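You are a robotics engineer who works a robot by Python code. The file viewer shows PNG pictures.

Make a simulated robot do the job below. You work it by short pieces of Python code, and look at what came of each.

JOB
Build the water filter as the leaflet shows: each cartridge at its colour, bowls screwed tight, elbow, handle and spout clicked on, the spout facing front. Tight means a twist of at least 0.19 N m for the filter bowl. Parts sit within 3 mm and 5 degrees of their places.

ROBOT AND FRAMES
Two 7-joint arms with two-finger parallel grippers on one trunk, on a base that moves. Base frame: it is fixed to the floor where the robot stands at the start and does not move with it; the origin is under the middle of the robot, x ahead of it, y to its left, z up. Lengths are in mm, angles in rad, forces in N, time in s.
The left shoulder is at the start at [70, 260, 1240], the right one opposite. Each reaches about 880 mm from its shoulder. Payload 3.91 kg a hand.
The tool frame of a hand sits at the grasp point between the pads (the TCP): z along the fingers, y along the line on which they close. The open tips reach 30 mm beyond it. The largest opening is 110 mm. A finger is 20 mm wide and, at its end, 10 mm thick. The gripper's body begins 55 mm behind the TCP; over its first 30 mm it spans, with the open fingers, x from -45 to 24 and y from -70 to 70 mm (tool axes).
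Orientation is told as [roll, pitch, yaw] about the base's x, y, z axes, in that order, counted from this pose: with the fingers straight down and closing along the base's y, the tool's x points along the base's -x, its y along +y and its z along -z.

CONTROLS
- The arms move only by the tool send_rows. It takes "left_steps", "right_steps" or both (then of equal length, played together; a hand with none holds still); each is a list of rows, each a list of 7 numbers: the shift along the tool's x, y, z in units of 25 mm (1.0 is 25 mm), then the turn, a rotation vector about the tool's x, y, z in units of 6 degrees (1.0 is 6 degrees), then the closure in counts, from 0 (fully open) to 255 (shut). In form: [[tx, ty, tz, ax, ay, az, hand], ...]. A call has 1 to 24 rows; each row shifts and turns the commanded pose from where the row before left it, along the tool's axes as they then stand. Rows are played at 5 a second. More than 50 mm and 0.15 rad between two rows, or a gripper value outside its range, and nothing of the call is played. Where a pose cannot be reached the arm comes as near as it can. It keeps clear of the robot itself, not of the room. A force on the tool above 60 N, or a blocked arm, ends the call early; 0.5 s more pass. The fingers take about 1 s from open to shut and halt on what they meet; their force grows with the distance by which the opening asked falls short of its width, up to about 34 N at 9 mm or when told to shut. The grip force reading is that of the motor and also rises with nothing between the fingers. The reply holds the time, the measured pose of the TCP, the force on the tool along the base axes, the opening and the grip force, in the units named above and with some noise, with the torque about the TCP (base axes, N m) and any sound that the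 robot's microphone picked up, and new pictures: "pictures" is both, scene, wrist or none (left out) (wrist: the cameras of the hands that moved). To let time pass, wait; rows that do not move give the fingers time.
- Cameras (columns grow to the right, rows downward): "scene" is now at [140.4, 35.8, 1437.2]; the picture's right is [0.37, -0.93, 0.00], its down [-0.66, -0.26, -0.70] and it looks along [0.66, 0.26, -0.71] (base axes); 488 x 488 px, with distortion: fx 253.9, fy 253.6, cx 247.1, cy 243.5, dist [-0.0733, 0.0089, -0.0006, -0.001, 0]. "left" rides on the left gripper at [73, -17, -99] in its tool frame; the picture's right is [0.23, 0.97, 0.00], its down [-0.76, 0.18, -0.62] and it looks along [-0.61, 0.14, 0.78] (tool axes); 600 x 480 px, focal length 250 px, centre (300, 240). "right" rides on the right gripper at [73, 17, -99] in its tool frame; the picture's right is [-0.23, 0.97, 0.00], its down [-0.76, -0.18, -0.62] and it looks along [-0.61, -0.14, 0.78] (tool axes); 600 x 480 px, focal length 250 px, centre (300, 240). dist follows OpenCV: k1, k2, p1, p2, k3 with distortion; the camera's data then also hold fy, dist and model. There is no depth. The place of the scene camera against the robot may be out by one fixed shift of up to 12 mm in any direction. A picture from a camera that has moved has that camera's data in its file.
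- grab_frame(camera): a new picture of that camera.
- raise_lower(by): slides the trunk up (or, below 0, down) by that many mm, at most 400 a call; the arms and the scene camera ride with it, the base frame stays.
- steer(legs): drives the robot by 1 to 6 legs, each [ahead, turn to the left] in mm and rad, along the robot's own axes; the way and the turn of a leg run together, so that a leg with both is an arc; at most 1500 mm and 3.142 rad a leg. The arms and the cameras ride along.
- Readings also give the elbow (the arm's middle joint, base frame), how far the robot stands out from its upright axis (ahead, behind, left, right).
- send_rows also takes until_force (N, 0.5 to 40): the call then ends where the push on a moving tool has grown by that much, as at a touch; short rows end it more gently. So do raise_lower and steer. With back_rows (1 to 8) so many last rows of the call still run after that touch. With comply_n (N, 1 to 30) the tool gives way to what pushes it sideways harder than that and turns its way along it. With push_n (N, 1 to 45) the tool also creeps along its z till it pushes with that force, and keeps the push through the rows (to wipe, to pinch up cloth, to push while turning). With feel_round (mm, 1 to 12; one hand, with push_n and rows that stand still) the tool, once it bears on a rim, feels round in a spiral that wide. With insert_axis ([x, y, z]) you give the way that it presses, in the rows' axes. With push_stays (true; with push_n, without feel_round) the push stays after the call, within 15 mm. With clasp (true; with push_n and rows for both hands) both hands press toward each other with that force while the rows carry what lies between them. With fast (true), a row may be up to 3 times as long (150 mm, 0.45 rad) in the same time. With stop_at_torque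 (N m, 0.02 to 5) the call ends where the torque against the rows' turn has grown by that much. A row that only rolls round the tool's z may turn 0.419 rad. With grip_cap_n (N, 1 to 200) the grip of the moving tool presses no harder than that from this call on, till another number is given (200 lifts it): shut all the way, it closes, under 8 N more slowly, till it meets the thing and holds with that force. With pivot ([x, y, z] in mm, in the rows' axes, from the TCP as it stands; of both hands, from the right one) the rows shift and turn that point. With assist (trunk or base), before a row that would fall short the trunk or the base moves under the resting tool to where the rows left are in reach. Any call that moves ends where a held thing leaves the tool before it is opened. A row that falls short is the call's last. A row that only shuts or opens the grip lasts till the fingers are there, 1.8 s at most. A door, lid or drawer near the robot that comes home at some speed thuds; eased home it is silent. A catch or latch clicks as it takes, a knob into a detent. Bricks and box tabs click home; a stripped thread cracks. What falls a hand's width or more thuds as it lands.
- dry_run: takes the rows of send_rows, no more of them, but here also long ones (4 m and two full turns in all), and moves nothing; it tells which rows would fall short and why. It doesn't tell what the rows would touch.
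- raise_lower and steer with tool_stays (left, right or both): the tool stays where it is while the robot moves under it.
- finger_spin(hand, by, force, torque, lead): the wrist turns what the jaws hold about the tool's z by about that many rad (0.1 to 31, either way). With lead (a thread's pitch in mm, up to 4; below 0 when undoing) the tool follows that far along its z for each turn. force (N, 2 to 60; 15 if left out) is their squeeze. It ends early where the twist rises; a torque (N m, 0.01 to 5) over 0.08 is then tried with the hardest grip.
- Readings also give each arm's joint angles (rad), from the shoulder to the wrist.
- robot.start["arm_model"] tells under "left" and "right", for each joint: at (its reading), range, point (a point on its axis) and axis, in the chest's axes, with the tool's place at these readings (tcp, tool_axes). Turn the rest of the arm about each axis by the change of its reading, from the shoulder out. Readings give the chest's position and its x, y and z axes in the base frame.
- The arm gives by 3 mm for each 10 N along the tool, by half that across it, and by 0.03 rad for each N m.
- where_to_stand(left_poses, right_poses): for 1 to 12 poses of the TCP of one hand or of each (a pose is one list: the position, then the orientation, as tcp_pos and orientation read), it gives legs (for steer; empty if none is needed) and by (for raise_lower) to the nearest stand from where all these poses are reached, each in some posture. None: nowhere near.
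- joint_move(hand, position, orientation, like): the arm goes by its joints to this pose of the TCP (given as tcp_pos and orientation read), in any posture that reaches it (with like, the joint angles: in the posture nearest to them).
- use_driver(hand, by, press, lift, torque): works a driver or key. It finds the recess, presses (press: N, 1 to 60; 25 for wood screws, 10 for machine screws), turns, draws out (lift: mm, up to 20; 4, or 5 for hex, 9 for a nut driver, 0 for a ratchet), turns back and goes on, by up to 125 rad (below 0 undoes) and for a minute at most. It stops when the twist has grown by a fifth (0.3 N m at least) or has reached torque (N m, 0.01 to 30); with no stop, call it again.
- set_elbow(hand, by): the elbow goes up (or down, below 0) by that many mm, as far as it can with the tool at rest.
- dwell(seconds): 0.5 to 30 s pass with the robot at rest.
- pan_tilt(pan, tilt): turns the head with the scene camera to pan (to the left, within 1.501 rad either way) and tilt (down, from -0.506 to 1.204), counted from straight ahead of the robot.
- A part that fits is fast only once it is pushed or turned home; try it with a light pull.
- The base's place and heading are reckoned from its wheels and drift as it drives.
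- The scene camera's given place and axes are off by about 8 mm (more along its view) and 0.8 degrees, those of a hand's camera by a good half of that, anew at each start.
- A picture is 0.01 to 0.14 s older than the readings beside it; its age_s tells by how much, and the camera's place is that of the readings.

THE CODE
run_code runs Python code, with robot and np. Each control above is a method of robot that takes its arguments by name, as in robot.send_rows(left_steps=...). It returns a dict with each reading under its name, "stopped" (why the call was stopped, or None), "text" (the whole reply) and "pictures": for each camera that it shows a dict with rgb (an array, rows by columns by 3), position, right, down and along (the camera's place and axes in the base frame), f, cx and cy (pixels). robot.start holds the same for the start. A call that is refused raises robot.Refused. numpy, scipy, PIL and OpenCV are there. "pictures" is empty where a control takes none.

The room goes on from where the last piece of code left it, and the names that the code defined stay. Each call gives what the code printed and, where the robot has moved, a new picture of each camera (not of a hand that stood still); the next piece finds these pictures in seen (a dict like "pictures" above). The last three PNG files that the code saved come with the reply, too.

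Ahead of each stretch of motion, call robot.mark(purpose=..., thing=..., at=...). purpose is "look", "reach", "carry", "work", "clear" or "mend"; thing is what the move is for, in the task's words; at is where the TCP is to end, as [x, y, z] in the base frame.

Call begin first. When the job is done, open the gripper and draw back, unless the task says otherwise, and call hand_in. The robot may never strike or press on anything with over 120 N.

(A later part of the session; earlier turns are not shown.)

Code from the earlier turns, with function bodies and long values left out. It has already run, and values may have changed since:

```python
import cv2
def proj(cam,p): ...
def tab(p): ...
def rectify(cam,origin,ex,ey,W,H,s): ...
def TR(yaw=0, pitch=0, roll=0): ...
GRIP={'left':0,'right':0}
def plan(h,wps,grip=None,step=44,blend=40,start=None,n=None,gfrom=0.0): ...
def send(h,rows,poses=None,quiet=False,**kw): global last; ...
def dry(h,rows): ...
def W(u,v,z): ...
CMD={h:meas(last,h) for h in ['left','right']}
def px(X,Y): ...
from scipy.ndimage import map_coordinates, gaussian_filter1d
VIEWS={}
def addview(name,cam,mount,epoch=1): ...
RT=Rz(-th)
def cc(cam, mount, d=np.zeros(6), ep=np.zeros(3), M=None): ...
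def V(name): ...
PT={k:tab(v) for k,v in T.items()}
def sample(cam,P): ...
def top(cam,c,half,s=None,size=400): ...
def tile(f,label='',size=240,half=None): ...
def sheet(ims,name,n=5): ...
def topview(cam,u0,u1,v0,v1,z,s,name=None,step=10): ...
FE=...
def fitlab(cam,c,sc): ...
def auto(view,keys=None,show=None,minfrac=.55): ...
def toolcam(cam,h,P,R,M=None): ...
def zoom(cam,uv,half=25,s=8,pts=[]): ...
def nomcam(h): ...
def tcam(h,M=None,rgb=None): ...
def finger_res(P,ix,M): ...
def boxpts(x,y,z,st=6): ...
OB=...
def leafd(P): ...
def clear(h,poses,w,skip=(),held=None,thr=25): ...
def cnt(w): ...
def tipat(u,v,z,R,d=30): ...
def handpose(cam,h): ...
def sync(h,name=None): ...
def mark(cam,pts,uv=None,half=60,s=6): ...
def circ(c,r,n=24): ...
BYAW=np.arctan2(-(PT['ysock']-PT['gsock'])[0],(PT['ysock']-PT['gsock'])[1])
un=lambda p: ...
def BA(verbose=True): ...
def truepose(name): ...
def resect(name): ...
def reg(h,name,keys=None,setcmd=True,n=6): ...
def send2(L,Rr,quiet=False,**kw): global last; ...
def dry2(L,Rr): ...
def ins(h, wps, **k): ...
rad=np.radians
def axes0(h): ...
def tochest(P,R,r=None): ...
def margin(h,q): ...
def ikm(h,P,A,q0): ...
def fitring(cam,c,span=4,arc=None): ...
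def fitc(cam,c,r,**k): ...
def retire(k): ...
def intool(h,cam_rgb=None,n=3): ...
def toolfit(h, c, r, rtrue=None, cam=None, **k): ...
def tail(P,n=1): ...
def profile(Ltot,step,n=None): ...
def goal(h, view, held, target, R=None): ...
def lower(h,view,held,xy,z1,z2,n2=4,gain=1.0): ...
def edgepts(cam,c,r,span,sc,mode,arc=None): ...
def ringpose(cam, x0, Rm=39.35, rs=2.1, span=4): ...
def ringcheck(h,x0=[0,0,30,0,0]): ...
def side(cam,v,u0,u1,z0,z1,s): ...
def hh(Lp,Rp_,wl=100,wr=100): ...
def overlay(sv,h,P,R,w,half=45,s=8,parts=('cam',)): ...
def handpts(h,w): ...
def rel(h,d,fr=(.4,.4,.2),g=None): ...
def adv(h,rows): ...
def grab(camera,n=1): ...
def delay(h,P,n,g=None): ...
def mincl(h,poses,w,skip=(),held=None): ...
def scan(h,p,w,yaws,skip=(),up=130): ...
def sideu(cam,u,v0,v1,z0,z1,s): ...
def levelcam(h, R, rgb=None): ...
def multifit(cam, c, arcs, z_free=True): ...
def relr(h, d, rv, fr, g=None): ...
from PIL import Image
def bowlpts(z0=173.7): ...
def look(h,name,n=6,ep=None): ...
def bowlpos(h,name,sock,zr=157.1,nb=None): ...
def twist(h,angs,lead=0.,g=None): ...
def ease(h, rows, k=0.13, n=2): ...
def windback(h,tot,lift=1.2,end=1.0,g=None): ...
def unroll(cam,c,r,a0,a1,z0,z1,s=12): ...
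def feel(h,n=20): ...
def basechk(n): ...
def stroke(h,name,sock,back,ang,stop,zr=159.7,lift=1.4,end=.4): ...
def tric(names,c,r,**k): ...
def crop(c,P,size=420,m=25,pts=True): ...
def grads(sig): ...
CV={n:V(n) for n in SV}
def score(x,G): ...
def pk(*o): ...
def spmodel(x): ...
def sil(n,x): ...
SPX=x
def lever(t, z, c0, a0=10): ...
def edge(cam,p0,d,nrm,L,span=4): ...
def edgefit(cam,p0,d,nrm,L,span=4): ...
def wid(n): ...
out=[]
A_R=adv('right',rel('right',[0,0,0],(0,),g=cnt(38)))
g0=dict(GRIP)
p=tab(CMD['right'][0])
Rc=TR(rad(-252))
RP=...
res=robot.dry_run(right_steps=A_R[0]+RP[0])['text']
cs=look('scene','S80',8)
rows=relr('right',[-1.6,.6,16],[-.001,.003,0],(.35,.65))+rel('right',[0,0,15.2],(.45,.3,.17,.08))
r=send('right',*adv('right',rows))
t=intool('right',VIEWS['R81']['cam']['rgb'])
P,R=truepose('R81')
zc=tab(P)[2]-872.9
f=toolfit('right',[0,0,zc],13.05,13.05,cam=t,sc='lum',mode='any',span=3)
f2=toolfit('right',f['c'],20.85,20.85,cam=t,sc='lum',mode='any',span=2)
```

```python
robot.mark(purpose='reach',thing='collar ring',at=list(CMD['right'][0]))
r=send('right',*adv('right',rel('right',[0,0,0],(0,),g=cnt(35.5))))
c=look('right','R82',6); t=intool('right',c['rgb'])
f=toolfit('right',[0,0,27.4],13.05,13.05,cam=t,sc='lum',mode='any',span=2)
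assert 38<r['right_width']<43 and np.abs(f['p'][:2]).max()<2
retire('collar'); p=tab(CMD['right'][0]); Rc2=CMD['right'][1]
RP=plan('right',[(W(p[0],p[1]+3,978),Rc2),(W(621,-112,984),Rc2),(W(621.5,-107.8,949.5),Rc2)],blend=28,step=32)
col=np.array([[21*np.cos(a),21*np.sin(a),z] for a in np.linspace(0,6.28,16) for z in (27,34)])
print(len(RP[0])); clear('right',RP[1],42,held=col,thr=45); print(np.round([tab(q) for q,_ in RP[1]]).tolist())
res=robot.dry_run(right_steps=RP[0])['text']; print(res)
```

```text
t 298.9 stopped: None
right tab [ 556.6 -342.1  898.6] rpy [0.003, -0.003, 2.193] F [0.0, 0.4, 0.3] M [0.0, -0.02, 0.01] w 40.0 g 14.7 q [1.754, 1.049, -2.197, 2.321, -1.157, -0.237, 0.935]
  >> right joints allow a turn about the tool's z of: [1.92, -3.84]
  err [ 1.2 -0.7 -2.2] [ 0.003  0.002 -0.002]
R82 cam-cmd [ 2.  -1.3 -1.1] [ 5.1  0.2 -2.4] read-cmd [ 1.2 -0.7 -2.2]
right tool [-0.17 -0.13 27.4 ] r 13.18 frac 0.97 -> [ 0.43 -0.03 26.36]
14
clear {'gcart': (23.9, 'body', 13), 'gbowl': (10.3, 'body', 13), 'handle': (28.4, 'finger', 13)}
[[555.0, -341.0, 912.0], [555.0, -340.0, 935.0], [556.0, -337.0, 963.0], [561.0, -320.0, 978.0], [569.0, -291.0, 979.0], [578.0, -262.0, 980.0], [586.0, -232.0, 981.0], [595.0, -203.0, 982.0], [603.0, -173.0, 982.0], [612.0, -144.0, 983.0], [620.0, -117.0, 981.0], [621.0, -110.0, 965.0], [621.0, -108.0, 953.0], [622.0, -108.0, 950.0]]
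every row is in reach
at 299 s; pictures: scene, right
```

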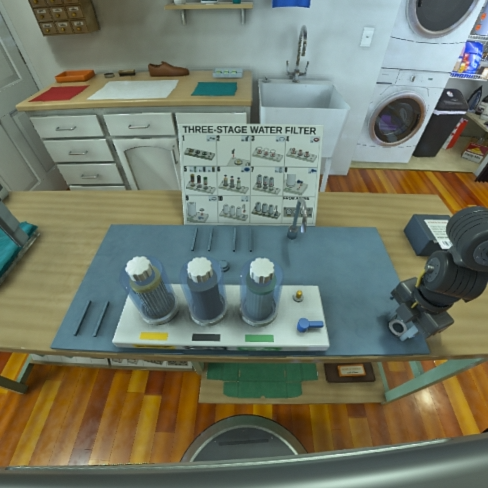

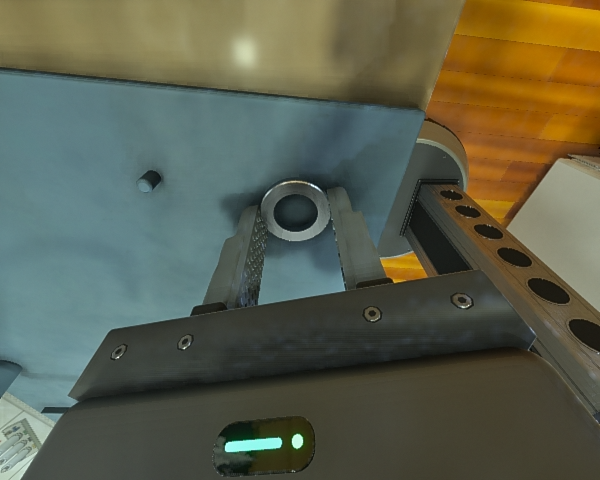

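```python
RP=plan('right',[(W(p[0],p[1]+3,978),Rc2),(W(621,-110.5,986),Rc2),(W(621.5,-108.2,950),Rc2)],blend=24,step=28)
robot.mark(purpose='carry',thing='collar ring over the spout peg',at=list(W(622.8,-107.4,950)))
r=send('right',*RP)
c=look('right','R83',10); t=intool('right',c['rgb'])
f=toolfit('right',[0,0,27.2],13.1,13.1,cam=t,sc='lum',mode='any',span=1.5)
f2=toolfit('right',[0,0,27.2],20.85,20.85,cam=t,sc='lum',mode='any',span=1.5)
g=toolfit('right',[0,0,23.8],5.15,cam=t,sc='yellow',mode='in',span=3)
sheet([tile(f,'in',500,half=32),tile(f2,'out',500,half=32),tile(g,'peg',500,half=16)],'a.png',3)
```

```text
t 302.5 stopped: None
right tab [ 622.6 -108.4  950.8] rpy [0.003, -0.003, 2.193] F [-0.4, 1.0, -0.2] M [0.01, 0.0, -0.02] w 40.0 g 14.4 q [1.784, 0.346, -1.979, 2.112, -1.178, 0.005, 1.47]
  >> right joints allow a turn about the tool's z of: [1.571, -4.538]
  err [ 1.1 -0.2  0.8] [ 0.003  0.002 -0.002]
R83 cam-cmd [3.3 0.4 3.2] [ 4.9  1.3 -1. ] read-cmd [ 1.1 -0.2  0.8]
right tool [-0.14 -0.18 27.2 ] r 13.28 frac 0.68 -> [ 7.400e-01 -1.000e-02  2.571e+01]
right tool [-0.22 -0.11 27.2 ] r 20.43 frac 0.49 -> [-2.01 -0.62 30.05]
right tool [ 1.08  1.2  23.8 ] r 5.47 frac 0.91 -> [ 0.91  1.11 24.02]
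at 303 s; pictures: scene, right, a.png
```

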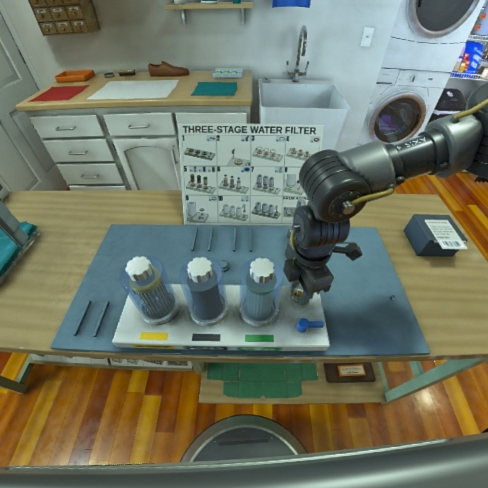

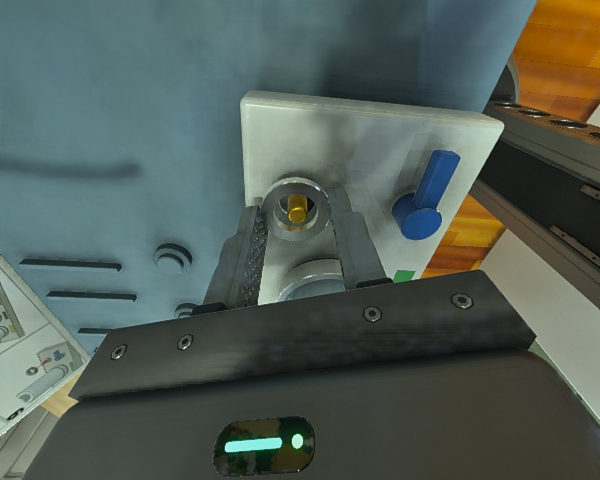

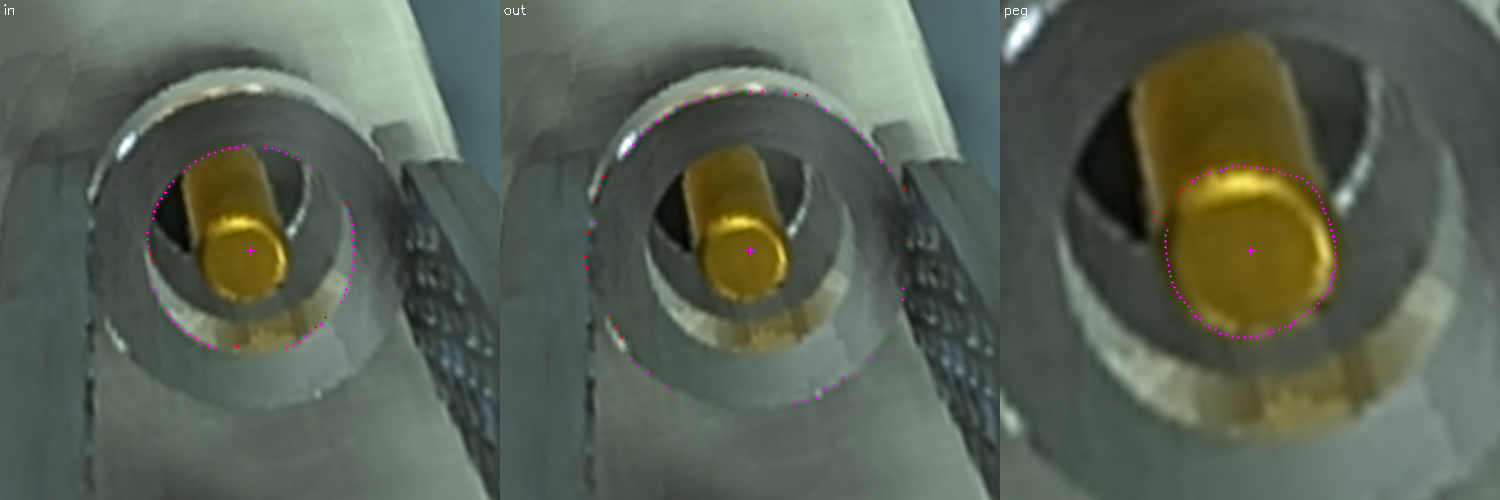

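```python
ims=auto('R83',['spt']); resect('R83'); 
def pegtool(name,pt='spt'):
    # refine the height with the base's width, then place the peg in the tool frame
    dz=wid(name); P,R=truepose(name); c=V(name); o=c['position']
    f=fitc(c,PT[pt],**FE[pt]); d=f['c']-o; q=o+d*(d[2]-dz)/d[2]
    pt_=R.T@(W(*q)-P); print('true z',round(tab(P)[2]+dz,2),'peg top in tool',np.round(pt_,2),'tool z',np.round(RT@R[:,2]*1e3,1)); return pt_,tab(P)[2]+dz
pt_,zt=pegtool('R83')
c=V('R83'); Image.fromarray(topview(c,495,670,-175,-60,902,4)).save('a.png')
```

```text
R83 {'spt': [1.39, 0.0, 5.63, 0.92]}
R83 resect 1 [-1.2 -0.4  0. ] [-0.1  0.3  0.2] res 0.2
R83 front 507.55 back 657.20 -> height +-0.65
true z 952.81 peg top in tool [-0.7   0.73 26.62] tool z [   -4.6     3.9 -1000. ]
at 303 s; pictures: a.png
```

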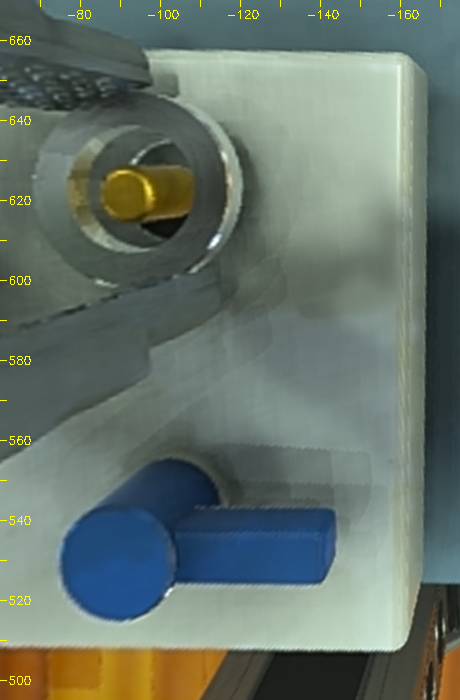

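```python
robot.mark(purpose='carry',thing='collar ring down round the boss',at=list(W(622.8,-107.4,936.7)))
rows=rel('right',[-.6,.7,6],(.5,.5))+rel('right',[0,0,12],[1/7]*7)
r=send('right',*adv('right',rows),until_force=2.5)
c=look('right','R84',10); t=intool('right',c['rgb'])
f=toolfit('right',[0,0,27.2],13.1,13.1,cam=t,sc='lum',mode='any',span=1.5)
ims=auto('R84',['spt']); resect('R84'); pt_,zt=pegtool('R84')
sheet([tile(f,'in',700,half=32)],'a.png',1)
```

```text
t 304.6 stopped: stopped in row 8 (right hand): the force on the tool changed by as much as was asked; the commanded pose now lies on the row's line, as far along as the tool got
right tab [ 623.3 -108.4  936.7] rpy [0.004, -0.003, 2.193] F [-0.4, 0.5, -0.9] M [0.0, 0.0, 0.05] w 38.3 g 10.1 q [1.749, 0.342, -1.991, 2.094, -1.171, -0.026, 1.454]
  >> right joints allow a turn about the tool's z of: [1.571, -4.538]
  >> stopped in row 8 (right hand): the force on the tool changed by as much as was asked; the commanded pose now lies on the row's line, as far along as the tool got
  err [ 2.7 -0.6  4.7] [ 0.002  0.002 -0.002]
R84 cam-cmd [1.4 0.4 0.9] [ 2.1 -0.5  0.1] read-cmd [0. 0. 0.]
right tool [ 0.06 -0.73 27.2 ] r 12.60 frac 0.54 -> [-3.16 -1.62 32.4 ]
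R84 {'spt': [1.47, -0.35, 5.69, 0.76]}
R84 resect 1 [-1.4 -0.2  0.1] [-0.   0.3  0.2] res 0.3
R84 front 508.10 back 657.25 -> height +-0.14
true z 937.82 peg top in tool [-1.01  0.67 11.63] tool z [   -4.5     3.8 -1000. ]
at 305 s; pictures: scene, right, a.png
```

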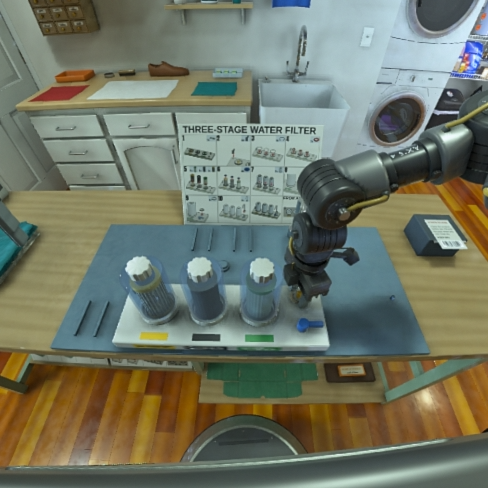

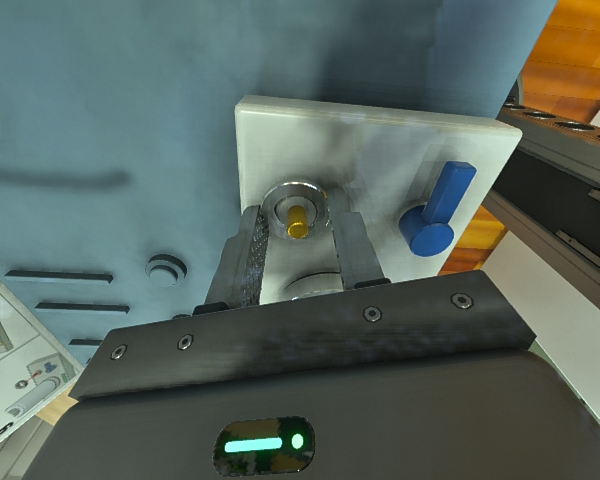

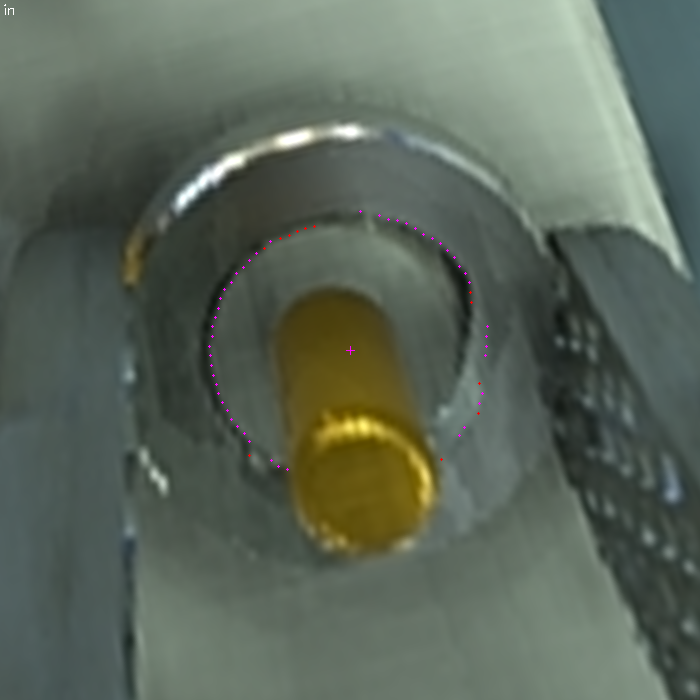

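```python
robot.mark(purpose='clear',thing='let go of the collar ring',at=list(CMD['right'][0]))
r=send('right',*adv('right',rel('right',[0,0,0],(0,),g=cnt(52))))
c=look('right','R85',10); t=intool('right',c['rgb'])
ims=auto('R85',['spt']); resect('R85'); pt_,zt=pegtool('R85')
zc=zt-909.5
f2=toolfit('right',[0,0,zc],20.85,20.85,cam=t,sc='lum',mode='any',span=1.5)
im,s=top(t,[-.9,.5,zc],30,size=700); raw=im.copy()
for rr in (13.1,20.85): cv2.circle(im,(350,350),int(rr*s),(255,0,255),1)
sheet([raw,im],'a.png',2)
cs=look('scene','S85',10); Image.fromarray(zoom(cs,proj(V('S85'),[622,-107,915]),22,14)).save('s.png')
```

```text
t 305.2 stopped: None
right tab [ 623.6 -108.3  936.5] rpy [0.004, -0.003, 2.193] F [-0.5, -0.5, -0.9] M [-0.02, 0.01, -0.02] w 52.7 g 0.0 q [1.749, 0.34, -1.991, 2.093, -1.171, -0.026, 1.454]
  >> right joints allow a turn about the tool's z of: [1.571, -4.538]
  err [ 0.3  0.1 -0.2] [0. 0. 0.]
R85 cam-cmd [1.7 0.5 0.8] [ 1.9 -0.4  0.1] read-cmd [ 0.3  0.1 -0.2]
R85 {'spt': [1.59, -0.54, 5.69, 0.76]}
R85 resect 1 [-1.5 -0.1  0.2] [0.  0.3 0.2] res 0.3
R85 front 508.15 back 657.25 -> height +-0.09
true z 937.81 peg top in tool [-0.85  0.85 11.62] tool z [   -4.6     3.6 -1000. ]
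right tool [-0.79  0.16 28.31] r 20.84 frac 0.40 -> [-0.99  0.05 28.59]
at 305 s; pictures: scene, right, a.png, s.png
```

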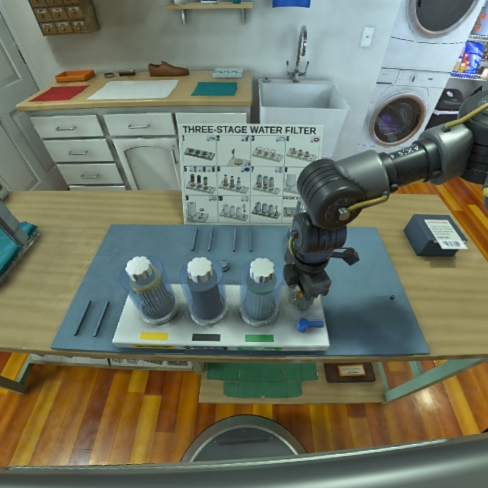

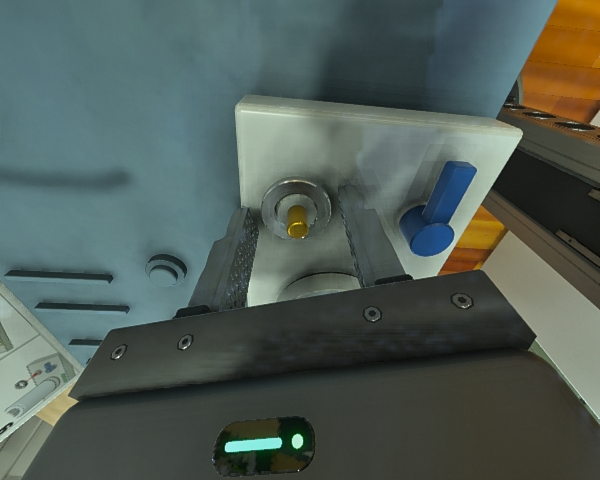

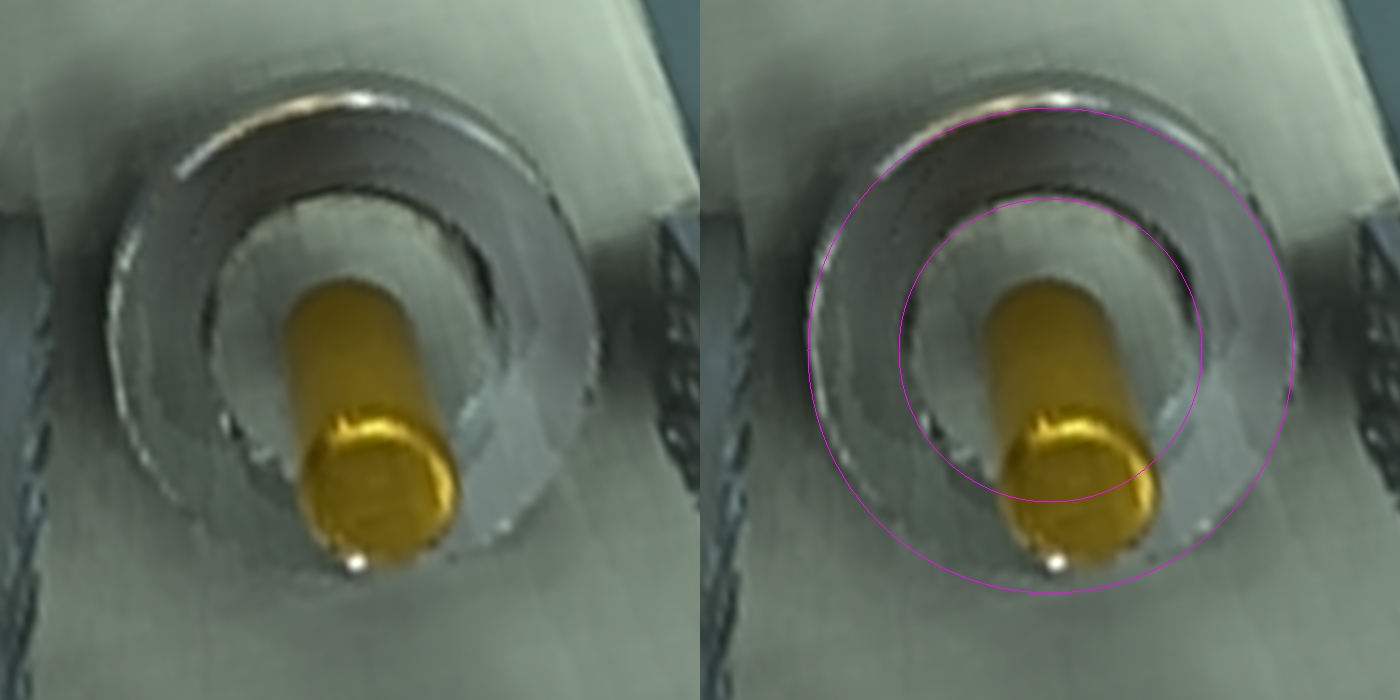

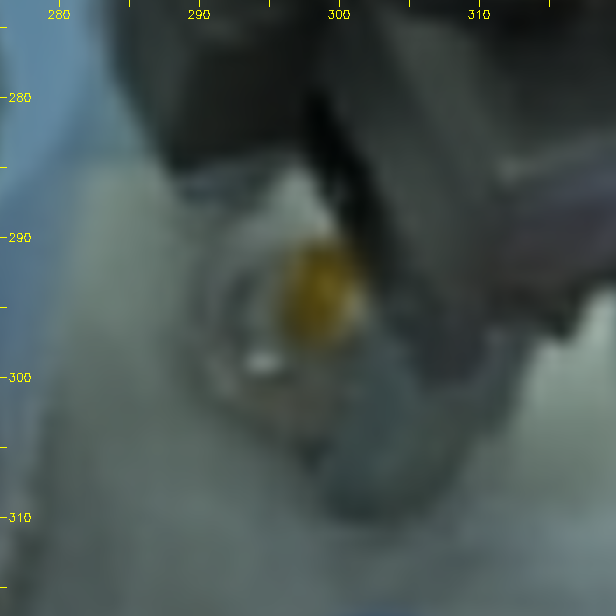

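```python
def cz(n,P,half,size=450,g=1.):
    c=V(n); im=cv2.resize(zoom(c,proj(c,P),half,size/(2*half)),(size,size)); im=np.clip(255*(im/255.)**g,0,255).astype(np.uint8); cv2.putText(im,n,(60,50),0,.6,(255,0,255),2); return im
out=[cz('R73',[855,-125,890],55,g=.7),cz('R74',[855,-125,885],55,g=.7),cz('R47',[855,-125,890],24,g=.7),cz('R60',[855,-125,890],34,g=.7),cz('R70',[855,-125,890],24,g=.7),cz('R80',[855,-125,890],30,g=.7),cz('S85',[855,-125,890],14,g=.7),cz('R26',[855,-125,890],40,g=.7)]
sheet(out,'a.png',4)
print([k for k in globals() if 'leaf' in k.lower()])
```

```text
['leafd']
at 305 s; pictures: a.png
```

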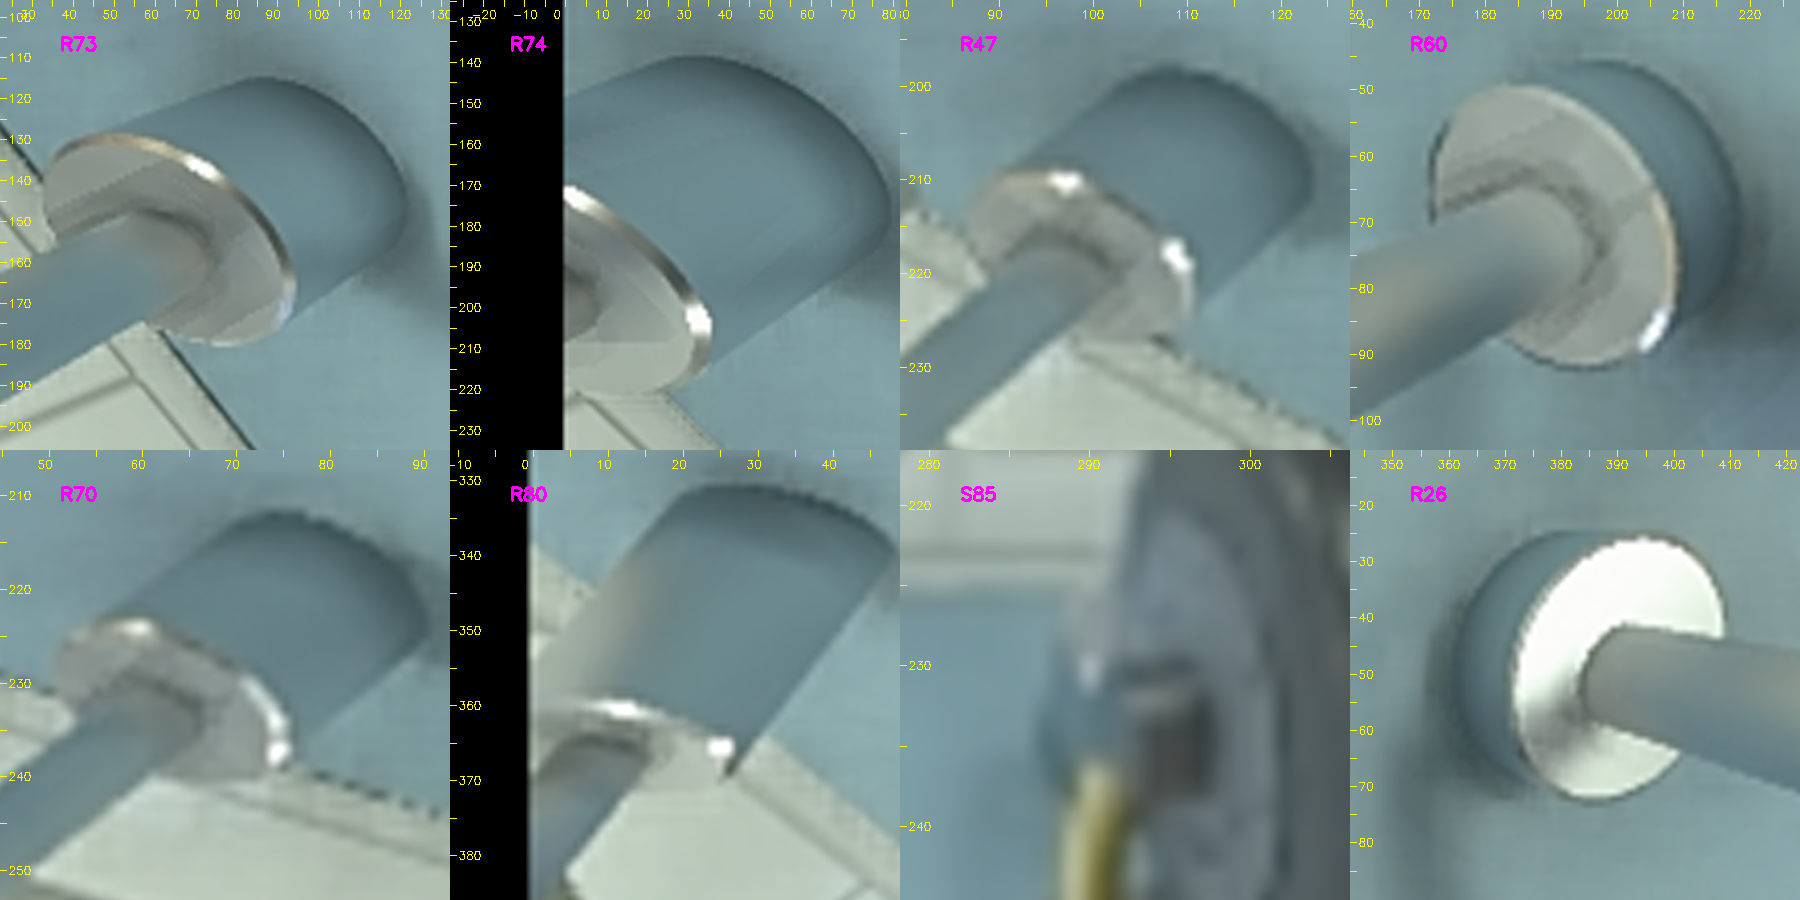

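```python
ft,i1=tric(['R73','R60','R59','R58','R26','R47','R44','R70'],[854.5,-125.6,903],13,sc='lum',mode='any',span=2.5)
fb=[]; i2=[]
for n in ['R73','R74','R60','R26','R47','R70','R80']:
    c=V(n); a=np.degrees(np.arctan2(c['position'][1]+125,c['position'][0]-856))
    f=fitc(c,[856,-125,866.8],13,sc='lum',mode='out',span=3,arc=[(a-65,a+65)],fixr=True)
    if f: print(n,np.round(f['c'],2),round(f['frac'],2)); i2.append(tile(f,n,200))
sheet(i1+i2,'a.png',8)
# leaflet plane check: two views on the model plane
def leafview(n,du=0):
    e=np.array([-.2,0,-1.]); e/=np.linalg.norm(e)
    return rectify(V(n),[913+du+.2*(1120-866),-20,1120],[0,-1,0],e,200,250,2)
sheet([leafview(n)[:500,:400] for n in ('S80','R70','R73','R47')],'b.png',4)
```

```text
R73 [ 852.82 -126.63  903.  ] 13.93 0.44
R60 [ 855.97 -126.88  903.  ] 13.73 0.64
R59 [ 855.79 -127.22  903.  ] 13.67 0.72
R58 [ 855.12 -126.83  903.  ] 13.9 0.76
R26 [ 854.61 -127.02  903.  ] 13.52 0.78
R47 [ 852.69 -125.6   903.  ] 13.93 0.57
R44 [ 851.12 -125.18  903.  ] 13.84 0.61
R70 [ 851.5  -125.08  903.  ] 13.95 0.46
tri [ 854.87 -126.4   900.61] [array([ 0.1, -0.6]), array([0.3, 1. ]), array([-0.2,  0.5]), array([ 0.2, -0.2]), array([-1.8, -0.1]), array([-0.1, -0.4]), array([-0.7,  0.2]), array([0.3, 0.4])]
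R73 [ 855.16 -126.36  866.8 ] 0.7
R74 [ 856.   -125.99  866.8 ] 0.86
R60 [ 857.89 -126.62  866.8 ] 0.68
R26 [ 856.77 -123.82  866.8 ] 0.25
R47 [ 854.66 -124.51  866.8 ] 1.0
R70 [ 853.61 -124.72  866.8 ] 0.91
R80 [ 855.26 -125.76  866.8 ] 0.98
at 305 s; pictures: a.png, b.png
```

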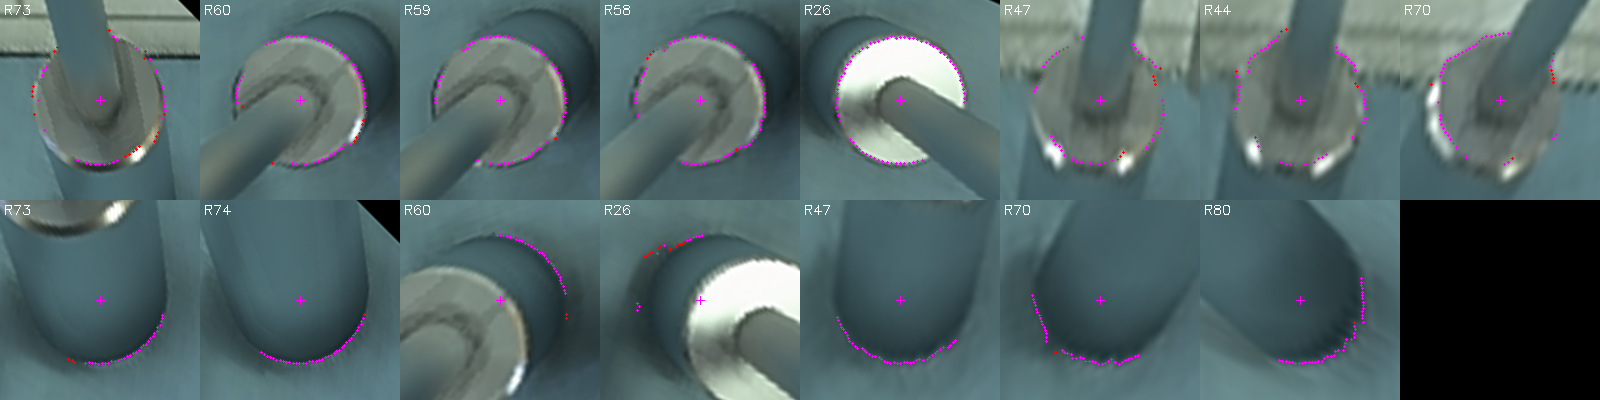

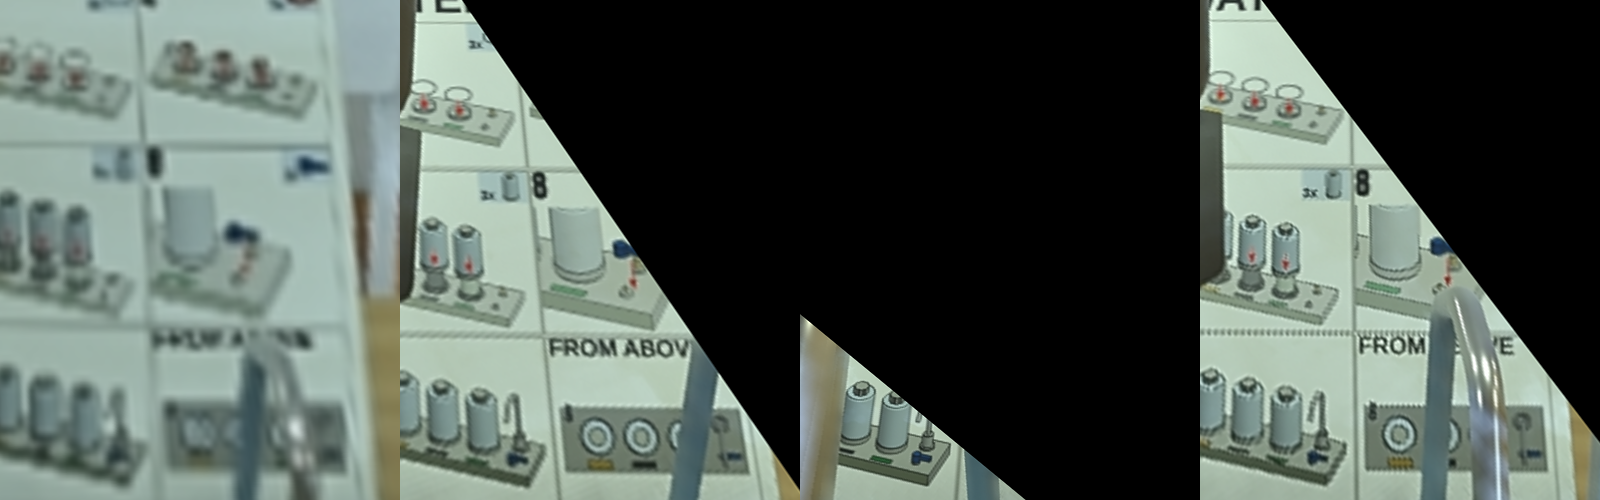

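```python
Rs=TR(rad(-181.3),.045,.019); ax=np.array([-.045,-.019,1.]); G0=np.array([849.7,-128.,1010])
p=tab(CMD['right'][0]); hov=G0+ax*58
RP=plan('right',[(W(p[0]+2,p[1]-4,1030),TR(rad(-248))),(W(740,-126,1104),TR(rad(-200),.03,.01)),(W(*(G0+ax*92)),Rs),(W(*hov),Rs)],blend=40,step=38,grip=cnt(34),gfrom=.25)
print(len(RP[0])); clear('right',RP[1],52,thr=45); clear('right',RP[1],34,thr=45); print(np.round([tab(q) for q,_ in RP[1]]).tolist())
print(robot.dry_run(right_steps=RP[0])['text'])
Rt=TR(rad(-180)+BYAW)
ins('right',[(W(p[0],p[1],1100),TR(rad(-240))),(W(*hov),Rs),(W(*G0),Rs),(W(*(G0+ax*85)),Rs),(W(622.8,-107.4,1095),Rt),(W(622.8,-107.4,1050),Rt)])
clear('right',[(W(*G0),Rs),(W(*(G0+ax*85)),Rs)],34,thr=60); clear('right',[(W(622.8,-107.4,1050),Rt)],34,thr=60)
```

```text
17
clear {'leaflet': (34.7, 'cam', 16), 'spout': (20.8, 'finger', 16), 'gcart': (25.8, 'body', 0), 'gbowl': (12.2, 'body', 0), 'handle': (26.3, 'finger', 0)}
clear {'leaflet': (34.7, 'cam', 16), 'spout': (12.7, 'finger', 16), 'gcart': (25.8, 'body', 0), 'gbowl': (12.2, 'body', 0), 'handle': (33.6, 'finger', 0)}
[[624.0, -109.0, 949.0], [624.0, -110.0, 976.0], [626.0, -112.0, 1010.0], [634.0, -113.0, 1032.0], [647.0, -115.0, 1044.0], [662.0, -117.0, 1054.0], [677.0, -119.0, 1063.0], [692.0, -120.0, 1073.0], [707.0, -122.0, 1083.0], [722.0, -124.0, 1092.0], [740.0, -125.0, 1100.0], [767.0, -127.0, 1103.0], [802.0, -128.0, 1103.0], [836.0, -129.0, 1101.0], [846.0, -129.0, 1086.0], [847.0, -129.0, 1072.0], [847.0, -129.0, 1068.0]]
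every row is in reach
right every row is in reach
clear {'leaflet': (20.0, 'cam', 0), 'spout': (10.6, 'finger', 0)}
clear {'gcart': (38.9, 'finger', 0), 'gbowl': (23.5, 'finger', 0)}
at 305 s; pictures: scene
```

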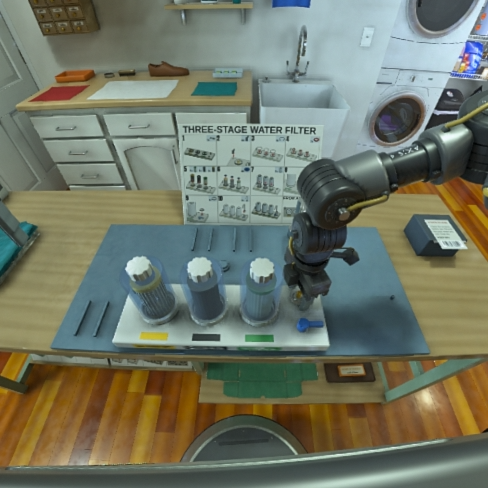

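```python
robot.mark(purpose='reach',thing='spout',at=list(W(*hov)))
r=send('right',*RP)
PT['foot']=np.array([854.9,-126.4,900.6]); FE['foot']=dict(r=13.7,sc='lum',mode='any',span=3)
ims=reg('right','R86',['foot','spt'],setcmd=False,n=10)
c=V('R86'); Pp,r_=spmodel(SPX); CV['R86']=c; U,N=sil('R86',SPX)
im=cv2.resize(c['rgb'][60:330,170:440],None,fx=4,fy=4,interpolation=cv2.INTER_CUBIC)
for q in U: cv2.circle(im,tuple(int(round(a)) for a in (q-[170,60]+.5)*4-.5),1,(255,0,255),-1)
Image.fromarray(im).save('a.png')
```

```text
t 309.2 stopped: None
right tab [ 844.6 -126.5 1070.1] rpy [-0.015, 0.046, -2.854] F [0.4, 0.2, -0.2] M [-0.02, -0.02, 0.0] w 34.8 g 0.0 q [1.99, 0.166, -2.225, 1.189, -1.136, 0.559, -0.464]
  >> right joints allow a turn about the tool's z of: [3.665, -2.793]
  err [-2.5  2.6  2.1] [-0.004 -0.003  0.001]
R86 cam-cmd [-0.4  1.2  1.5] [-4.8 -0.   1.9] read-cmd [-2.5  2.6  2.1]
R86 {'foot': [-0.61, 0.1, 14.46, 0.77]}
R86 resect 1 [ 0.4  0.1 -0.1] [ 0.  -0.3 -0. ] res 0.2
 true [ 847.8 -128.7 1069.6] vs plan [0.7 0.4 1.6] [-4.8 -0.3  0.9]
at 309 s; pictures: scene, right, a.png
```

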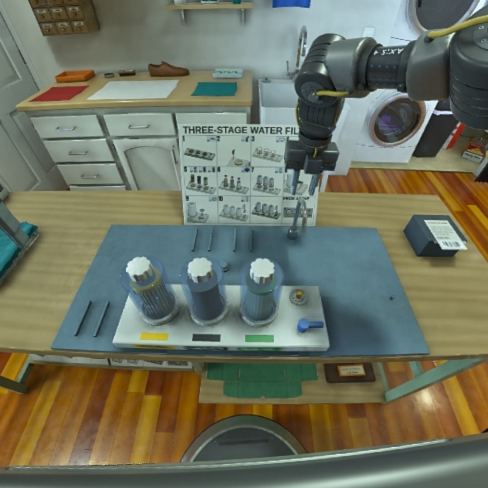

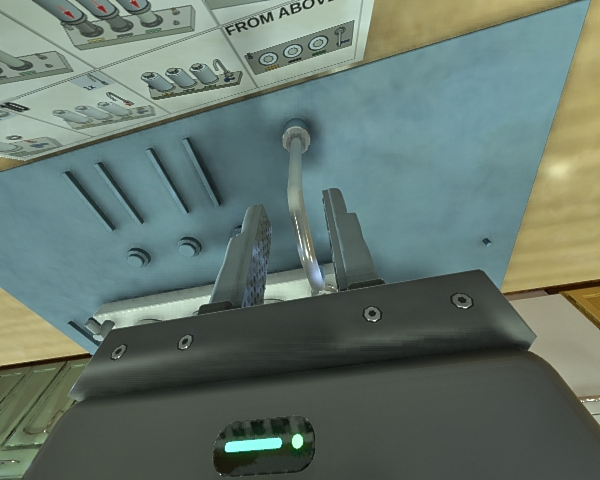

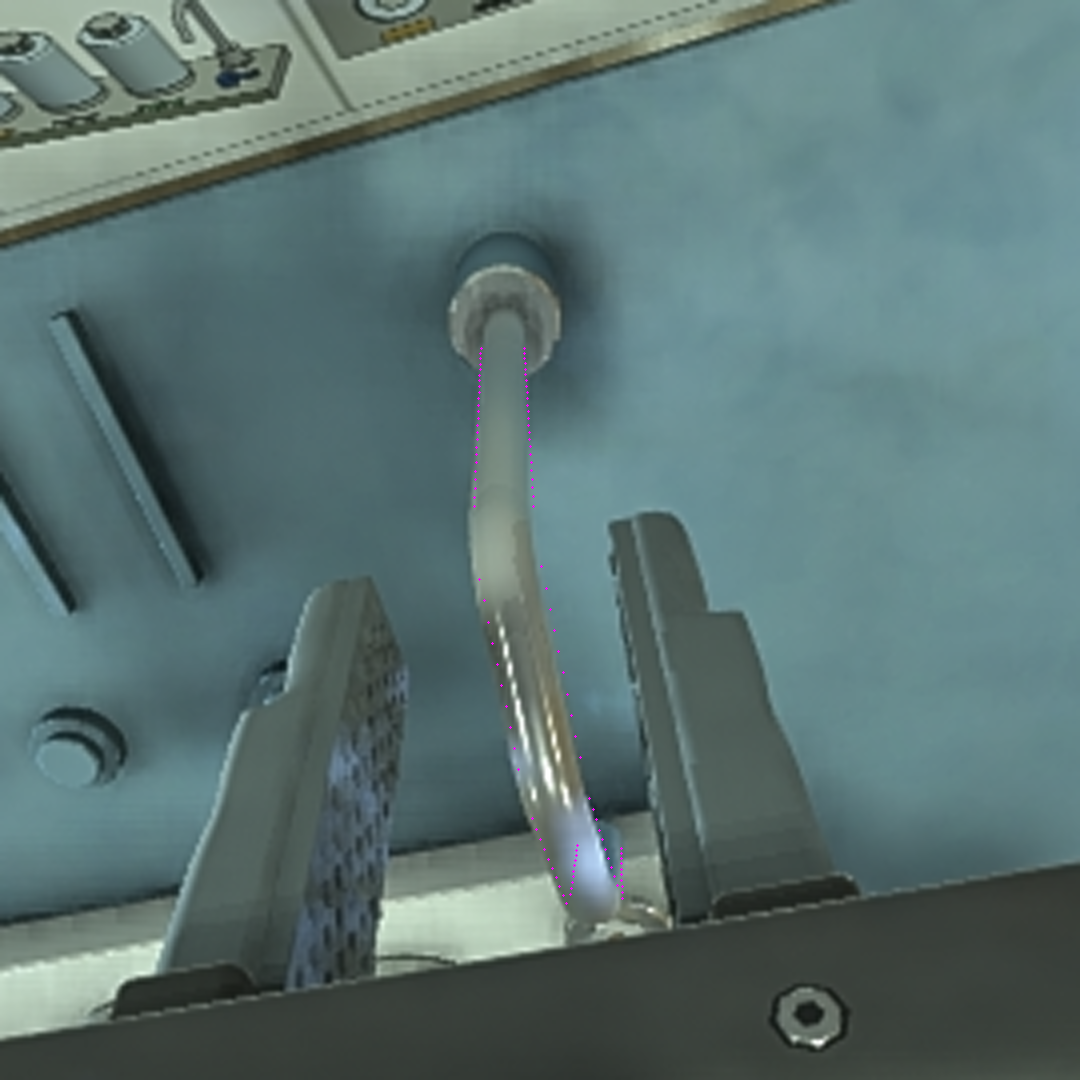

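```python
P,R=truepose('R86'); d=R.T@(W(*(G0+[0,.3,0]))-P); print(np.round(d,2))
d[:2]=(d[:2]-[0,-.5])*.7
rows=relr('right',d,[.003,0,0],(.14,.26,.26,.18,.11,.05))
robot.mark(purpose='reach',thing='spout',at=list(W(*G0)))
r=send('right',*adv('right',rows))
ims=reg('right','R87',['foot'],setcmd=False,n=10)
t=intool('right',VIEWS['R87']['cam']['rgb'])
f=toolfit('right',[0,0,110],13.75,13.75,cam=t,sc='lum',mode='any',span=3)
def tubey(t,zs,x0=0.):
    o=[]; ys=np.arange(-11,11,.05)
    for z in zs:
        a=sample(t,np.c_[np.full(len(ys),x0),ys,np.full(len(ys),z)]); g=np.linalg.norm(gaussian_filter1d(a,8,axis=0,order=1,mode='nearest'),axis=1)
        l=ys[np.where(ys<-2.5,g,0).argmax()]; rr=ys[np.where(ys>2.5,g,0).argmax()]; o.append((z,(l+rr)/2,rr-l))
    print(np.round(o,2).tolist())
tubey(t,[10,20,30,40,50,60])
Image.fromarray(np.hstack([tile(f,'foot',700),cv2.resize(VIEWS['R87']['cam']['rgb'][90:320,180:410],(700,700),interpolation=cv2.INTER_CUBIC)])).save('a.png')
```

```text
[-0.79 -0.13 59.68]
t 310.7 stopped: None
right tab [ 848.7 -128.3 1008.9] rpy [-0.023, 0.046, -2.855] F [0.0, 0.3, 0.0] M [-0.02, 0.03, 0.05] w 34.8 g 0.0 q [1.881, 0.175, -2.225, 1.18, -1.073, 0.473, -0.45]
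  >> right joints allow a turn about the tool's z of: [3.665, -2.793]
  err [-0.5 -0.2  0.5] [ 0.    -0.001  0.   ]
R87 cam-cmd [ 1.7 -0.4  2.6] [0.  1.  2.1] read-cmd [-0.5 -0.2  0.5]
R87 {'foot': [0.5, -0.32, 14.38, 0.72]}
R87 resect 1 [-0.4  0.1  0.1] [ 0.1  0.2 -0. ] res 0.2
 true [ 851.2 -129.  1011.3] vs plan [ 2.  -0.9  2.9] [0.2 1.2 1.1]
right tool [ -0.64   0.12 110.  ] r 14.37 frac 0.70 -> [  2.55   0.86 101.22]
[[10.0, -0.2, 8.5], [20.0, -0.47, 8.05], [30.0, 0.18, 8.45], [40.0, -0.6, 10.5], [50.0, -0.7, 11.1], [60.0, -0.45, 11.2]]
at 311 s; pictures: scene, right, a.png
```

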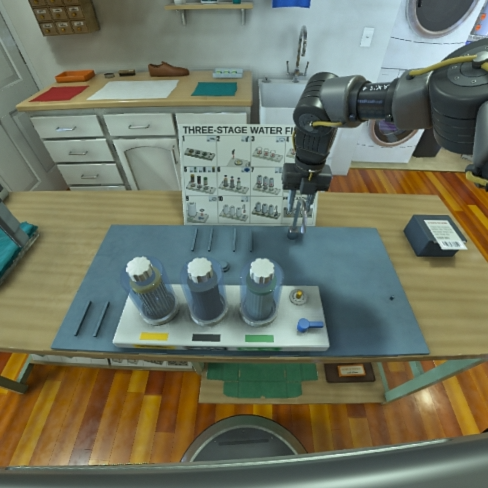

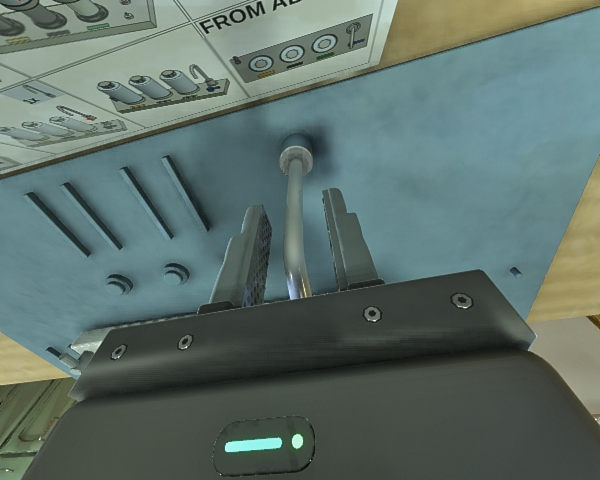

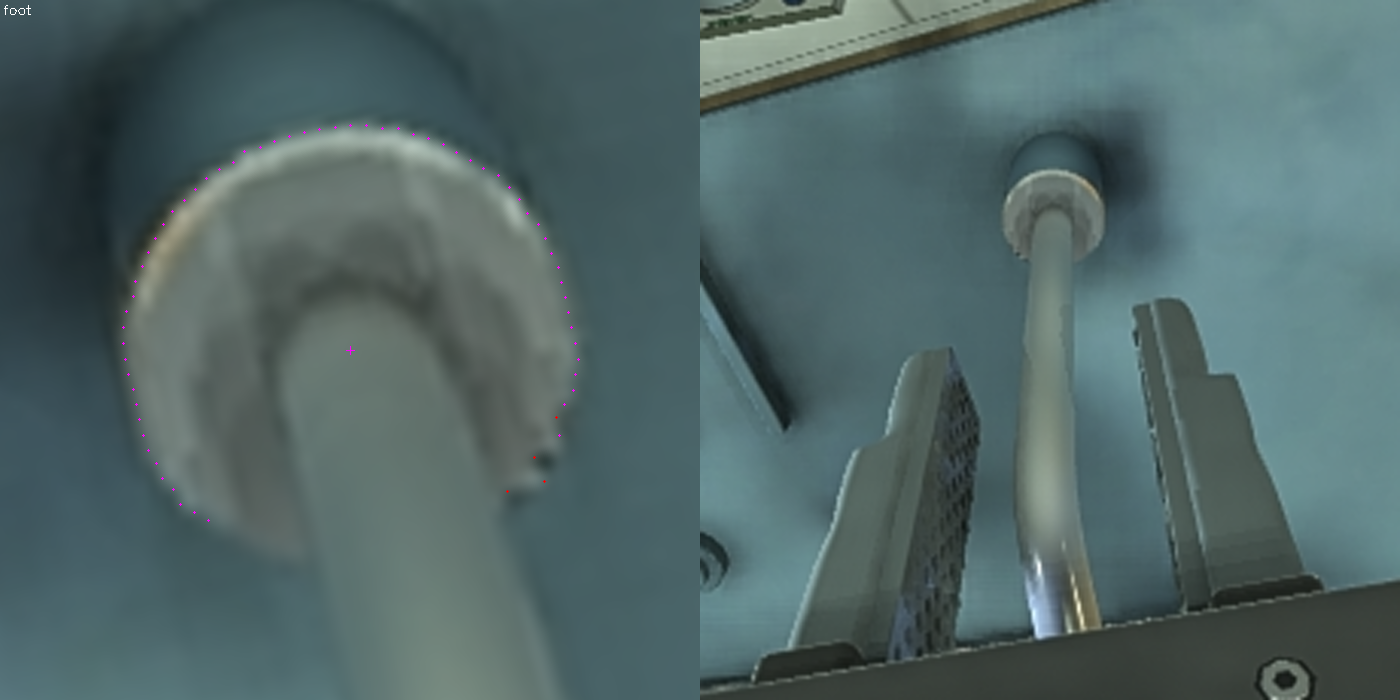

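```python
robot.mark(purpose='reach',thing='spout',at=list(CMD['right'][0]))
r=send('right',*adv('right',rel('right',[0,0,0],(0,),g=255)))
ims=reg('right','R88',['foot'],setcmd=False,n=10)
t=intool('right',VIEWS['R88']['cam']['rgb'])
f=toolfit('right',[0,0,110],14.3,cam=t,sc='lum',mode='any',span=2)
Image.fromarray(np.hstack([tile(f,'foot',700),cv2.resize(VIEWS['R88']['cam']['rgb'][90:320,180:410],(700,700),interpolation=cv2.INTER_CUBIC)])).save('a.png')
retire('foot'); OBsp=OB.pop('spout')
# the spout in the tool frame
Pp,_=spmodel(SPX); P,R=truepose('R88'); SPT=np.array([R.T@(W(*q)-P) for q in np.vstack([[856.3,-125.7,866.8],Pp])]); print(np.round(SPT,1))
held=np.vstack([a+(b-a)*np.linspace(0,1,12)[:,None]+o for a,b in zip(SPT[:-1],SPT[1:]) for o in ([0,6,0],[0,-6,0],[6,0,0],[-6,0,0])]+[circ(SPT[0],14)])
OB['peg']=[(622.8,-107.4,6,903,926.2)]; OB['base']=[(u,v,20,866,903) for u in (637,) for v in range(-140,-60,10)]
p=tab(CMD['right'][0]); Rt=TR(rad(-180)+BYAW)
RP=plan('right',[(W(p[0],p[1],1094),CMD['right'][1]),(W(622.5,-108.5,1104),Rt),(W(622.5,-108,1080),Rt)],blend=26,step=28)
print(len(RP[0])); clear('right',RP[1],11,held=held,thr=45); print(np.round([tab(q) for q,_ in RP[1]]).tolist()); print(robot.dry_run(right_steps=RP[0])['text'])
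```

```text
t 311.5 stopped: None
right tab [ 847.4 -128.  1011.2] rpy [-0.025, 0.048, -2.853] F [0.1, 0.9, 1.4] M [0.05, 0.0, 0.03] w 10.4 g 33.8 q [1.883, 0.176, -2.225, 1.18, -1.072, 0.475, -0.452]
  >> right joints allow a turn about the tool's z of: [3.665, -2.793]
  err [-1.8  0.1  2.8] [ 0.003 -0.003  0.002]
R88 cam-cmd [0.2 0.8 3.1] [ 1.6 -0.6  0.7] read-cmd [-1.8  0.1  2.8]
R88 {'foot': [-1.0, 0.69, 14.34, 0.76]}
R88 resect 1 [ 0.9 -0.3 -0.2] [-0.1 -0.4  0. ] res 0.3
 true [ 850.9 -128.6 1011.5] vs plan [ 1.7 -0.5  3.1] [ 1.4 -1.  -0.2]
right tool [ -0.69   0.51 110.  ] r 14.31 frac 0.72 -> [ -0.86   0.42 110.22]
[[ -1.2   0.5 144.8]
 [ -1.4  -0.3 106.6]
 [ -1.6  -0.9  -6.5]
 [-37.1  -1.  -31. ]
 [-77.7  -0.9 -21.9]
 [-98.6  -0.7  16.9]]
15
clear {'leaflet': (22.1, 'cam', 0), 'gbowl': (39.2, 'finger', 14), 'peg': (9.0, 'held', 14), 'base': (32.2, 'held', 14)}
[[849.0, -128.0, 1018.0], [849.0, -128.0, 1039.0], [849.0, -128.0, 1066.0], [843.0, -128.0, 1087.0], [823.0, -126.0, 1095.0], [795.0, -123.0, 1096.0], [768.0, -121.0, 1098.0], [741.0, -119.0, 1099.0], [713.0, -116.0, 1100.0], [686.0, -114.0, 1101.0], [659.0, -112.0, 1102.0], [632.0, -109.0, 1103.0], [623.0, -108.0, 1094.0], [622.0, -108.0, 1083.0], [622.0, -108.0, 1080.0]]
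every row is in reach
at 312 s; pictures: scene, right, a.png
```

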